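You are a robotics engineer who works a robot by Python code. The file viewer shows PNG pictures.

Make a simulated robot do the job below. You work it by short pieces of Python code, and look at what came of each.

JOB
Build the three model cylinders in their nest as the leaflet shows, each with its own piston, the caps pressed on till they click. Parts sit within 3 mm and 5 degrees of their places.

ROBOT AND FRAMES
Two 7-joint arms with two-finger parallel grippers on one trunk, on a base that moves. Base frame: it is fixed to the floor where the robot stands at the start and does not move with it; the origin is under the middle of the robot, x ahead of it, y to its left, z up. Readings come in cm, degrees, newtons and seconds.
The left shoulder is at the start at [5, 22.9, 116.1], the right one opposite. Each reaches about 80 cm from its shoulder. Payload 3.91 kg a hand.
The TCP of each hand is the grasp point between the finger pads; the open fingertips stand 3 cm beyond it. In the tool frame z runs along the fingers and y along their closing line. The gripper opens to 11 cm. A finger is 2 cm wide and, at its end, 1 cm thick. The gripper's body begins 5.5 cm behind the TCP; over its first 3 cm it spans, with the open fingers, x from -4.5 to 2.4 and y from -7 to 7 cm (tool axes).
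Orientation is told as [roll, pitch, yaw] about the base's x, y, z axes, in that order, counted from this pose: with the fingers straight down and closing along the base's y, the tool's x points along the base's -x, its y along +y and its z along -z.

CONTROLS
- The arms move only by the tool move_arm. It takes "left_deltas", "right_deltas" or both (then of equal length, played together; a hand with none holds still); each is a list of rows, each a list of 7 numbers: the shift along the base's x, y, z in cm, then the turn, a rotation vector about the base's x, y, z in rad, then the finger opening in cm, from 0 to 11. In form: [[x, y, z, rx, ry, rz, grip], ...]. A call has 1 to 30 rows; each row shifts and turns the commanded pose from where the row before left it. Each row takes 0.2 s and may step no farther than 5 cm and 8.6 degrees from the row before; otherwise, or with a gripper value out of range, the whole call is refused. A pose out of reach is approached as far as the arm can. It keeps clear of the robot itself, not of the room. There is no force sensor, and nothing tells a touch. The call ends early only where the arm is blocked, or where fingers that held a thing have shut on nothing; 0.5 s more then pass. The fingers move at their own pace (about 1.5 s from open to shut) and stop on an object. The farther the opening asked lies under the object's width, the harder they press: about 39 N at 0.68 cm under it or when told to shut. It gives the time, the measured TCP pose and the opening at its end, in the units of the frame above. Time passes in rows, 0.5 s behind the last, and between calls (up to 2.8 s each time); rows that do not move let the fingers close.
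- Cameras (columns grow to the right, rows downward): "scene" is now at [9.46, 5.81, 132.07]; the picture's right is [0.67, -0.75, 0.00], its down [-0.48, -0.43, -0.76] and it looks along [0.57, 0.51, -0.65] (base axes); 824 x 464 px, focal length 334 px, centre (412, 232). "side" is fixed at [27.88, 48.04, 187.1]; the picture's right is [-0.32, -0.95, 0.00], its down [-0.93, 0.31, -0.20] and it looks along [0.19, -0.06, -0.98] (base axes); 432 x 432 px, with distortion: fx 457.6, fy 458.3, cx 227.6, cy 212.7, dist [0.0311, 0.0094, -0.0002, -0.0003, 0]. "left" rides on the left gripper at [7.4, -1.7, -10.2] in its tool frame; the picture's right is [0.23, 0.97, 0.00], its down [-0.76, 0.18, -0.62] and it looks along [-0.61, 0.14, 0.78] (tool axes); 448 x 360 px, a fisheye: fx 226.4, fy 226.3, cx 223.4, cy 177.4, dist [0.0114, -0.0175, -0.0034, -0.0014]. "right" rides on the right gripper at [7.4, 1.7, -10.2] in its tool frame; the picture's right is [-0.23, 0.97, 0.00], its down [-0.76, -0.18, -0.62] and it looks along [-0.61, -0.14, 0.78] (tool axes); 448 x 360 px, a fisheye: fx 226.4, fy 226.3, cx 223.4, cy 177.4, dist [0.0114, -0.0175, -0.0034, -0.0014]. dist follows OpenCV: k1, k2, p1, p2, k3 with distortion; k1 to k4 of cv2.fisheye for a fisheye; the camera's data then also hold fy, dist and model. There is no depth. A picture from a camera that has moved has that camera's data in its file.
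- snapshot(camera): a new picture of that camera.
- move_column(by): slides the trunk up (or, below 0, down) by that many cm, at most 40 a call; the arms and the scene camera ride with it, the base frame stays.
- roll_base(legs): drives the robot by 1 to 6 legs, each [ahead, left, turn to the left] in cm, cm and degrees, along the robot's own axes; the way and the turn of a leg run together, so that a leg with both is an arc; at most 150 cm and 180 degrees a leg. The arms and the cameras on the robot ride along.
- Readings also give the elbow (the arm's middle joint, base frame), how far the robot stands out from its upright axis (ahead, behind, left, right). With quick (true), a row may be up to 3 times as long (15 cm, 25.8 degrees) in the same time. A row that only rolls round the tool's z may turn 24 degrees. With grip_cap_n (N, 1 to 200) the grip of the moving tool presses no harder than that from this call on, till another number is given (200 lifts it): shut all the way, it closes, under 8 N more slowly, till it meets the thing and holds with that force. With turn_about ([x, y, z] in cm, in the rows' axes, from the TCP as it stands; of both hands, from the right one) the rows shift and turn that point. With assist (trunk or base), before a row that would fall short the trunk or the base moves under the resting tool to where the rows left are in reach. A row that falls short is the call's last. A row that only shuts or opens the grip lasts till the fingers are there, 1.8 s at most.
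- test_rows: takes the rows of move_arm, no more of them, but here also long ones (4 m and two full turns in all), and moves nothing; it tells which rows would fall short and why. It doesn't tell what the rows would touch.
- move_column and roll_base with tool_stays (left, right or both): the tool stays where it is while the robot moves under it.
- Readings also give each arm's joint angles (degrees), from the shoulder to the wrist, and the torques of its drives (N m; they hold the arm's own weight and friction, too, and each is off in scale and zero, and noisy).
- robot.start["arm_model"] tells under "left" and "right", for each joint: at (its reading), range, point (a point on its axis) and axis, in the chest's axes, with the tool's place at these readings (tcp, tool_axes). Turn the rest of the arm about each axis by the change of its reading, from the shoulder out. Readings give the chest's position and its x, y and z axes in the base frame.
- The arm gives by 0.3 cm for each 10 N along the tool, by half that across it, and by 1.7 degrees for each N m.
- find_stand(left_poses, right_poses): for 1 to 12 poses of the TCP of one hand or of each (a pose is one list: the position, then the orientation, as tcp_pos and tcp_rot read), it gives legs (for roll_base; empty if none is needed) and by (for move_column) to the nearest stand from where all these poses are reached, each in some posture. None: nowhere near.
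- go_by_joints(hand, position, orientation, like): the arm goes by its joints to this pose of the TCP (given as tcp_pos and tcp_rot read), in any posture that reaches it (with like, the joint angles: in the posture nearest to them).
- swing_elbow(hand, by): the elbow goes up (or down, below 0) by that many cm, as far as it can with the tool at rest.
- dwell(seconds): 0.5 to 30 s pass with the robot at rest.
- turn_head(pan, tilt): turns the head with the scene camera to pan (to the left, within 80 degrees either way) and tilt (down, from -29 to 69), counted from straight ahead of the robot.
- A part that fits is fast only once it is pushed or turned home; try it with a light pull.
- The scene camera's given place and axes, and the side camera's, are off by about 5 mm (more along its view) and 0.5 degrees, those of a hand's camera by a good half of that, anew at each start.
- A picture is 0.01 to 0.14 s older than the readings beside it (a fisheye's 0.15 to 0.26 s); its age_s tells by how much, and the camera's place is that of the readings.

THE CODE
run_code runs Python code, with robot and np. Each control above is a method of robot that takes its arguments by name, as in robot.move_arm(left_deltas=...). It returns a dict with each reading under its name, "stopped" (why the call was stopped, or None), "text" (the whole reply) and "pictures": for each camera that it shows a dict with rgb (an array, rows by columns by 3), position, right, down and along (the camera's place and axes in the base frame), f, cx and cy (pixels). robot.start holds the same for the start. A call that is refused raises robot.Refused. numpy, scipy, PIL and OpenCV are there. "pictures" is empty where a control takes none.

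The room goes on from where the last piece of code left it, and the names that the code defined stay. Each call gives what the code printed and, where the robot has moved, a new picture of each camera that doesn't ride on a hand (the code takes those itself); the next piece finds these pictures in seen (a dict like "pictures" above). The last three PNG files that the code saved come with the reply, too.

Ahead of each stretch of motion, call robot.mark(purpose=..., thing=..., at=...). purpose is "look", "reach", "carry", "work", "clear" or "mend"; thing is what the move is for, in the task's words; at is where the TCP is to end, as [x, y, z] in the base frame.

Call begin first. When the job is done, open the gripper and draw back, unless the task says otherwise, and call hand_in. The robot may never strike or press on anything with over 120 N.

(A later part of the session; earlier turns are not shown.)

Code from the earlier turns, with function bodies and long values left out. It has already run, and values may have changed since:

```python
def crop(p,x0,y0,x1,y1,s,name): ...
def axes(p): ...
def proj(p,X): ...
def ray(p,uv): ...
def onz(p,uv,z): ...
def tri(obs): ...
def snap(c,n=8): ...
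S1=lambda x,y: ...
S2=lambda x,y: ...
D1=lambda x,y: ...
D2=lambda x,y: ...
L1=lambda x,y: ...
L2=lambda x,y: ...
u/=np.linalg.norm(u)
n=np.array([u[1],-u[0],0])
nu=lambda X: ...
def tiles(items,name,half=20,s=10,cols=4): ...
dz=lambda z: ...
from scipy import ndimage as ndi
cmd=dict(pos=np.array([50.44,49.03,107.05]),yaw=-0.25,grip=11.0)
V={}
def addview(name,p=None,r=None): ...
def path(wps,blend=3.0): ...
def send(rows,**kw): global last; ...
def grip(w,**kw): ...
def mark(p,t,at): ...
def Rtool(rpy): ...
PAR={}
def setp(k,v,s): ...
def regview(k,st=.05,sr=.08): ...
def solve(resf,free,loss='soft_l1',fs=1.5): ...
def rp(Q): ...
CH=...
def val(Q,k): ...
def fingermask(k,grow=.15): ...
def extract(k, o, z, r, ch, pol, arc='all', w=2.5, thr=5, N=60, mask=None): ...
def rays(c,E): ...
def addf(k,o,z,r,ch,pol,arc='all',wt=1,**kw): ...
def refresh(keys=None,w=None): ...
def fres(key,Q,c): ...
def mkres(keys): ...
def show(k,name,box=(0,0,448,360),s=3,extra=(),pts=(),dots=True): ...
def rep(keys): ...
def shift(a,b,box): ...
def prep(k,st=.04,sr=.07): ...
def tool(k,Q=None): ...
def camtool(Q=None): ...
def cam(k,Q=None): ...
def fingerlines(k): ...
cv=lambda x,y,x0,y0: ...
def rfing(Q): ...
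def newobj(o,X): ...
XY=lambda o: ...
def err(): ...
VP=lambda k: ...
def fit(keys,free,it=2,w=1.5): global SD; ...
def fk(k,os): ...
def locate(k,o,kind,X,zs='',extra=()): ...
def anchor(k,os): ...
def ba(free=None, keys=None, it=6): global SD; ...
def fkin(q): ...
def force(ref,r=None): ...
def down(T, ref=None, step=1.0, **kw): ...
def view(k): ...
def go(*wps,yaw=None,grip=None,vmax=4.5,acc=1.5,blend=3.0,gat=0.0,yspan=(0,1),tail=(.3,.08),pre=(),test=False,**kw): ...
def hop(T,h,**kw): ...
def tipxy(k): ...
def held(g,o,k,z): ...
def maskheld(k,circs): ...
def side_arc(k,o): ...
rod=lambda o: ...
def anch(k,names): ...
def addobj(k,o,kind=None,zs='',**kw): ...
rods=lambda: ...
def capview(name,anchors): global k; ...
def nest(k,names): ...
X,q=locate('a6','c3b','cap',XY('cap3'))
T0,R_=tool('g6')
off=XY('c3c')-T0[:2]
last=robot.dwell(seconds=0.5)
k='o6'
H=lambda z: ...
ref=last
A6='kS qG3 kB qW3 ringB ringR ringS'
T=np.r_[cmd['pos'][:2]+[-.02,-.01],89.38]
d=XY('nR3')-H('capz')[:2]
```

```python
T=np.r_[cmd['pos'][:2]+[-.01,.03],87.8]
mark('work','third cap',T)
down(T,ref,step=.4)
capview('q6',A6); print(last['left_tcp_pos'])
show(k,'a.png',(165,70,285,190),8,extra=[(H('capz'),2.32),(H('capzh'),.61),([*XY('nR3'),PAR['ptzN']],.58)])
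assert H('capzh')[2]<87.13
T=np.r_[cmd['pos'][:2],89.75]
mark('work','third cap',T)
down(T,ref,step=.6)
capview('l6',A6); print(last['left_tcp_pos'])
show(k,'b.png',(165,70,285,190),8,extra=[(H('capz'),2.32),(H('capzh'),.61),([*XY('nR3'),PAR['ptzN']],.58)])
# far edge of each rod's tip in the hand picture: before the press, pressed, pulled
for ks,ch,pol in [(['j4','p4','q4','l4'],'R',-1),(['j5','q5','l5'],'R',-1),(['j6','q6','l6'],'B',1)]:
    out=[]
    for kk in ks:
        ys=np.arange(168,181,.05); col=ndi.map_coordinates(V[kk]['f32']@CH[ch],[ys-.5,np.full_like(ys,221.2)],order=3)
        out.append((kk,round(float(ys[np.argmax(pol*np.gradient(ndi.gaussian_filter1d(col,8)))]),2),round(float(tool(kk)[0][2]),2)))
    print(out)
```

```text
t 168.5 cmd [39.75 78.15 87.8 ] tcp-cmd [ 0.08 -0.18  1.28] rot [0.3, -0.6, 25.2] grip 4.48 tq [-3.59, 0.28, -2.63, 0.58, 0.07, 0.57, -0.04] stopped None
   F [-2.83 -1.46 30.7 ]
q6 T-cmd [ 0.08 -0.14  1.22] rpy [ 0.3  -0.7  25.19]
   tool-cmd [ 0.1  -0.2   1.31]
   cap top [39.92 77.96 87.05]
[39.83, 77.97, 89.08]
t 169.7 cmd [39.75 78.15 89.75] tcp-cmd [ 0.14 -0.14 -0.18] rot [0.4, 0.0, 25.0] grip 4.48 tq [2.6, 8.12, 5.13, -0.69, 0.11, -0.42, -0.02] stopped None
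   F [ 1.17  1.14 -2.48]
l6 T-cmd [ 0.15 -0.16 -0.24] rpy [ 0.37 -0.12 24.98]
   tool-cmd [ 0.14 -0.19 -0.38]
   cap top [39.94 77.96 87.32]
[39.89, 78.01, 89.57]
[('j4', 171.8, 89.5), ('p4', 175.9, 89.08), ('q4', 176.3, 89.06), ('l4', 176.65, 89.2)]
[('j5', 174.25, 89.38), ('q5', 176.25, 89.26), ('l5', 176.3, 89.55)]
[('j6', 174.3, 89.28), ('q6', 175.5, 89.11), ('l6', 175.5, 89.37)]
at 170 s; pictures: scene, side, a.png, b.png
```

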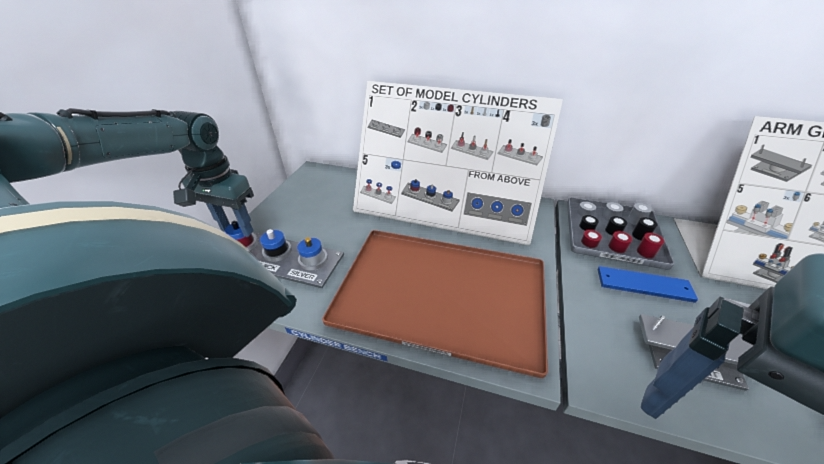

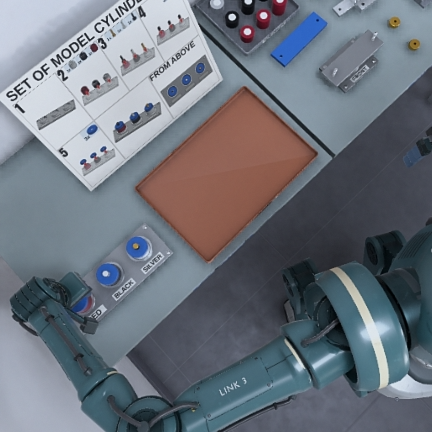

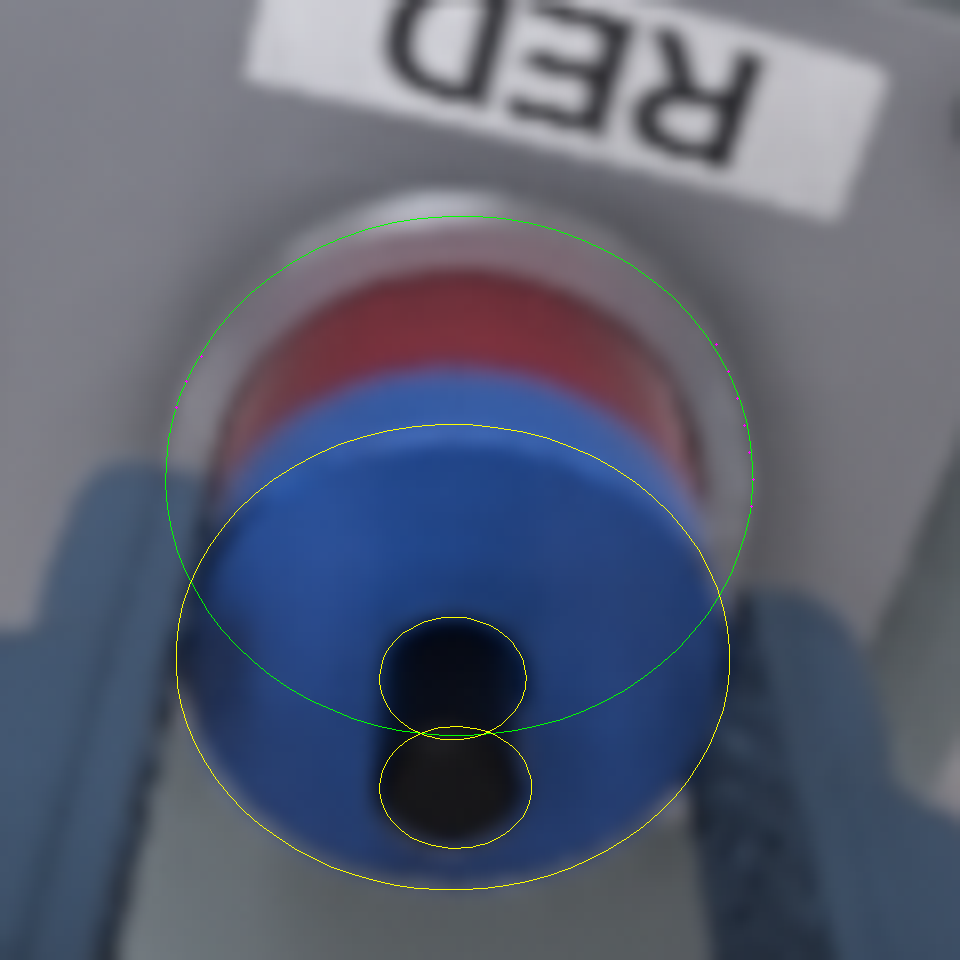

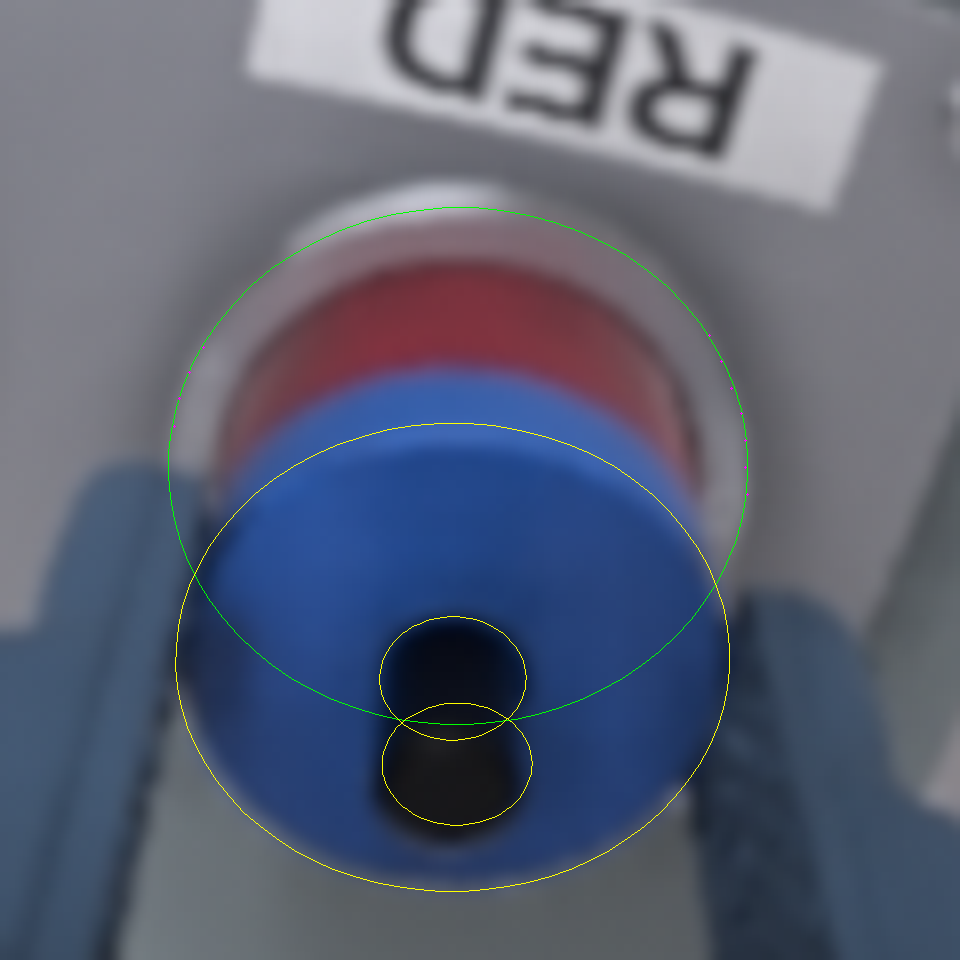

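```python
T=np.r_[cmd['pos'][:2],88.95]
mark('work','third cap',T)
down(T,ref,step=.4)
T=[39.5,64.5,104.0]
mark('clear','third cap',T)
send([[0,0,.25,0,0,0,0],[0,0,0,0,0,0,6.8]])
k='r6'; view(k); maskheld(k,rods()); anch(k,A6)
newobj('kR',XY('ringR')); setp('kRz',86.95,.3); newobj('qB3',XY('ringR')); nest(k,'kR')
go([*cmd['pos'][:2],98],T,blend=4,grip=9,gat=.4)
k='end'; view(k); maskheld(k,rods()); nest(k,A6+' kR')
for kk in ['r6','end']: addf(kk,'qB3','ptzN','pBr','B',1,'far',N=24)
ba(it=4); refresh(w=1.5); ba(it=3)
for c,q in zip('SBR',['qG3','qW3','qB3']): print(c,'cap-ring',XY('k'+c)-XY('ring'+c),'rod-ring',XY(q)-XY('ring'+c),'cap z %.2f'%PAR[f'k{c}z'])
show(k,'a.png',(120,20,400,190),6,dots=False)
crop(snap('scene'),215,205,355,295,9,'b.png')
```

```text
t 170.4 cmd [39.75 78.15 88.95] tcp-cmd [ 0.03 -0.18  0.3 ] rot [0.3, -0.2, 25.0] grip 4.48 tq [0.66, 5.48, 3.57, -0.92, 0.05, 0.26, -0.01] stopped None
   F [-1.38 -0.8   6.92]
t 171.3 cmd [39.75 78.15 89.2 ] tcp-cmd [ 0.27 -0.25 -0.12] rot [0.1, 0.3, 25.0] grip 6.8 tq [1.57, 7.58, 4.55, -0.82, 0.0, -0.13, 0.06] stopped None
r6 T-cmd [ 0.25 -0.24 -0.16] rpy [ 0.08  0.21 25.03]
   tool-cmd [ 0.17 -0.16 -0.16]
t 173.8 cmd [ 39.5  64.5 104. ] tcp-cmd [-0.01 -0.19 -0.04] rot [0.1, 0.2, 25.1] grip 8.96 tq [1.04, 4.76, 5.14, -0.96, 0.04, -0.13, -0.02] stopped None
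   q [69.8, 113.5, -64.5, 109.9, 99.8, -93.8, 23.8] elbow [9.86, 61.67, 120.54]
end T-cmd [ 0.02 -0.16 -0.11] rpy [ 0.09  0.12 25.09]
med res px 0.185
med res px 0.189
S cap-ring [-0.05 -0.05] rod-ring [-0.03 -0.06] cap z 86.95
B cap-ring [-0.02 -0.02] rod-ring [-0.05 -0.04] cap z 86.89
R cap-ring [0.08 0.02] rod-ring [ 0.03 -0.08] cap z 86.85
at 174 s; pictures: scene, side, a.png, b.png
```

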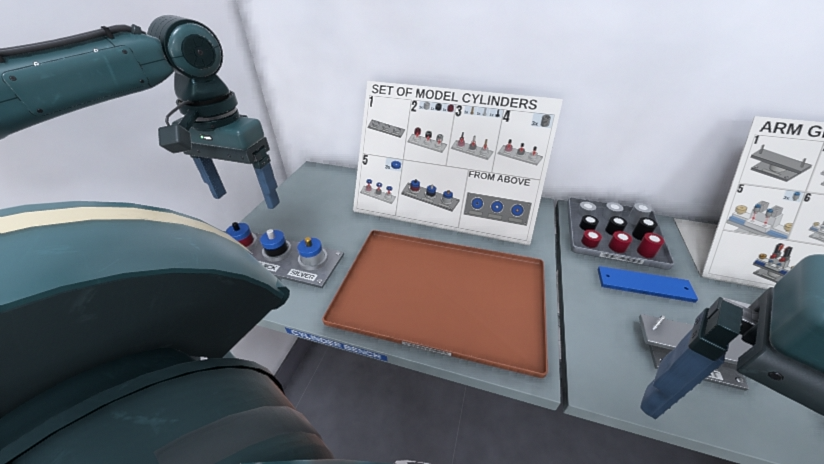

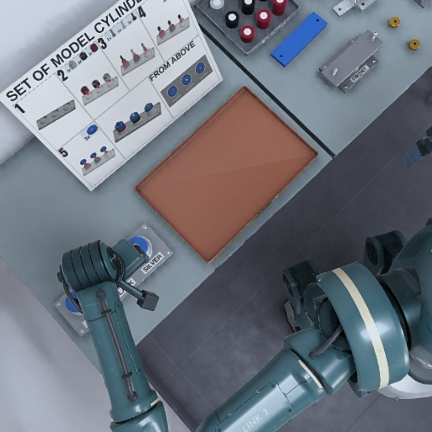

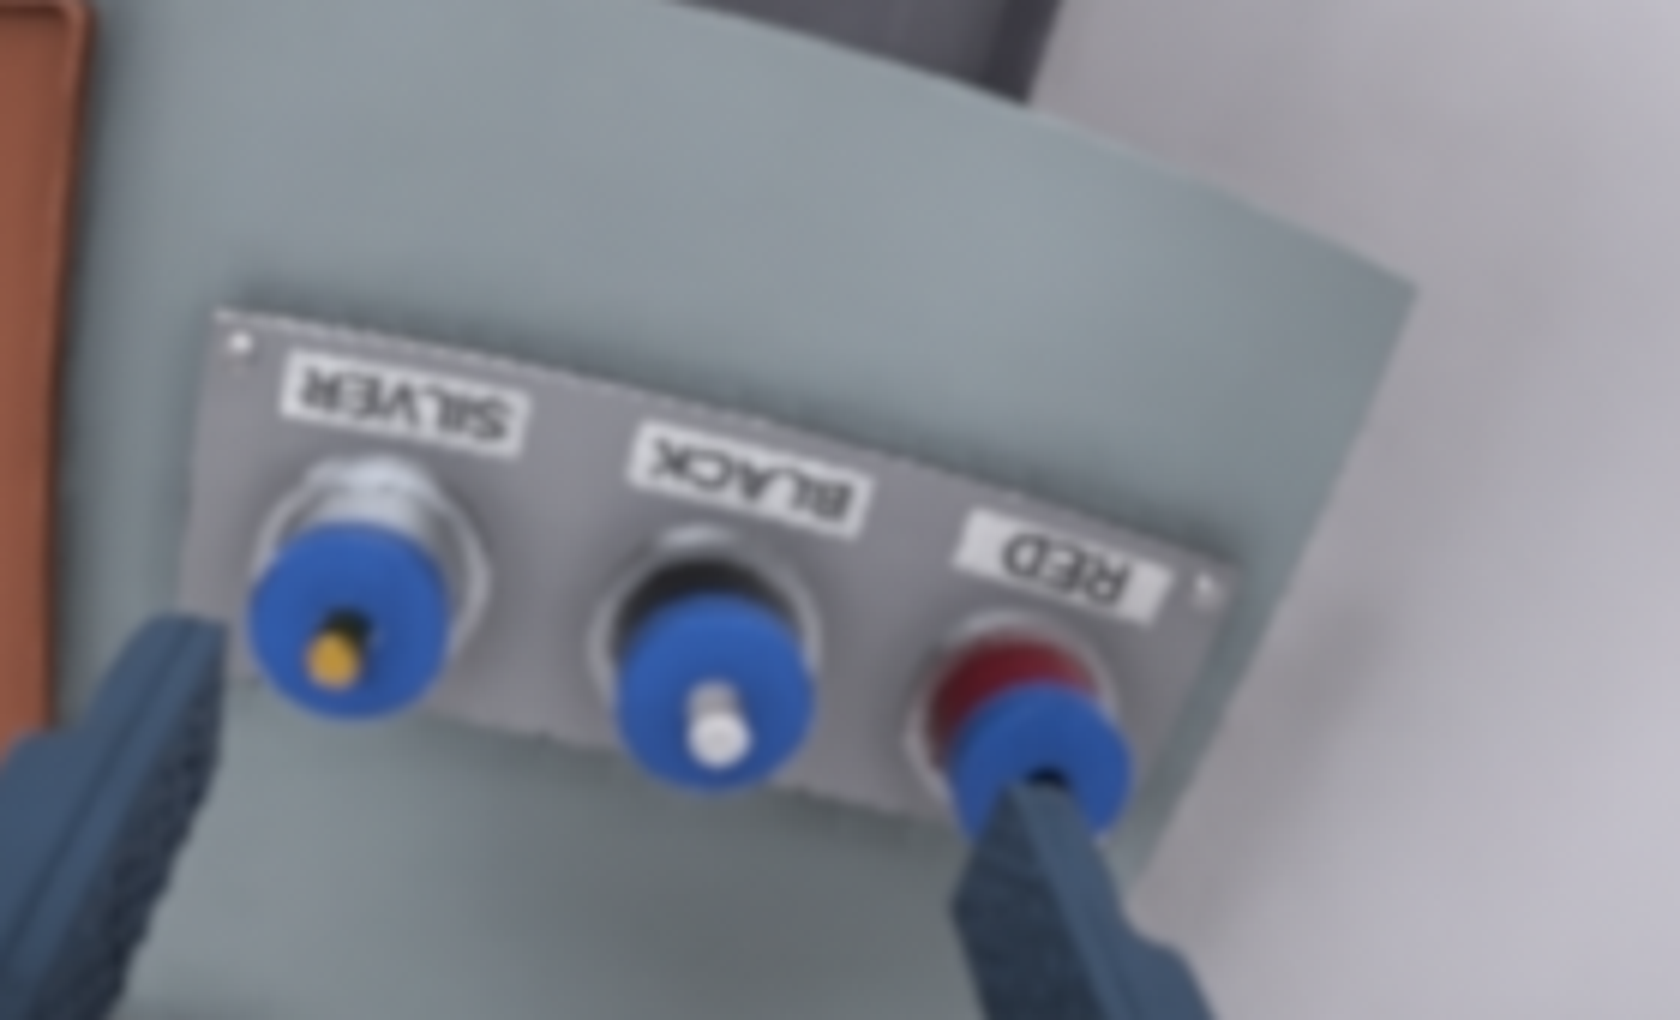

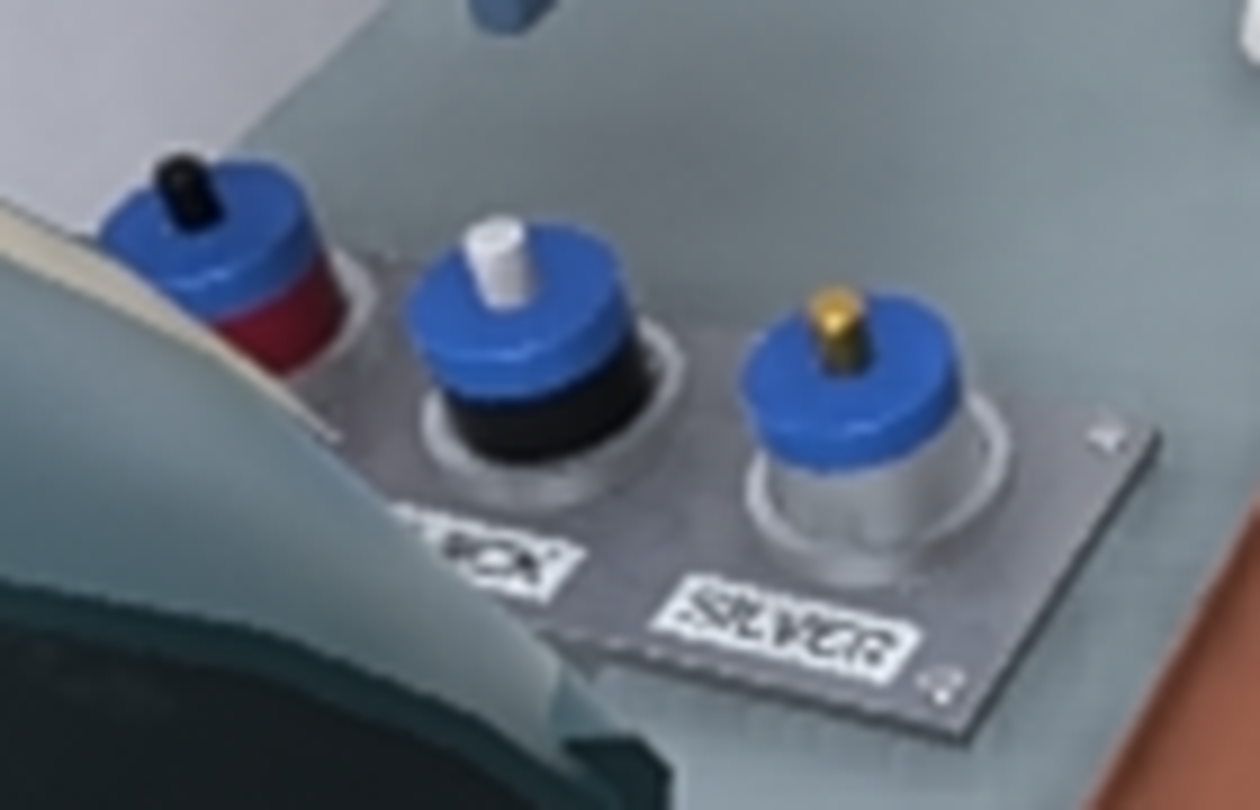

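Request:
hand_in()

```text
Handed in.
```

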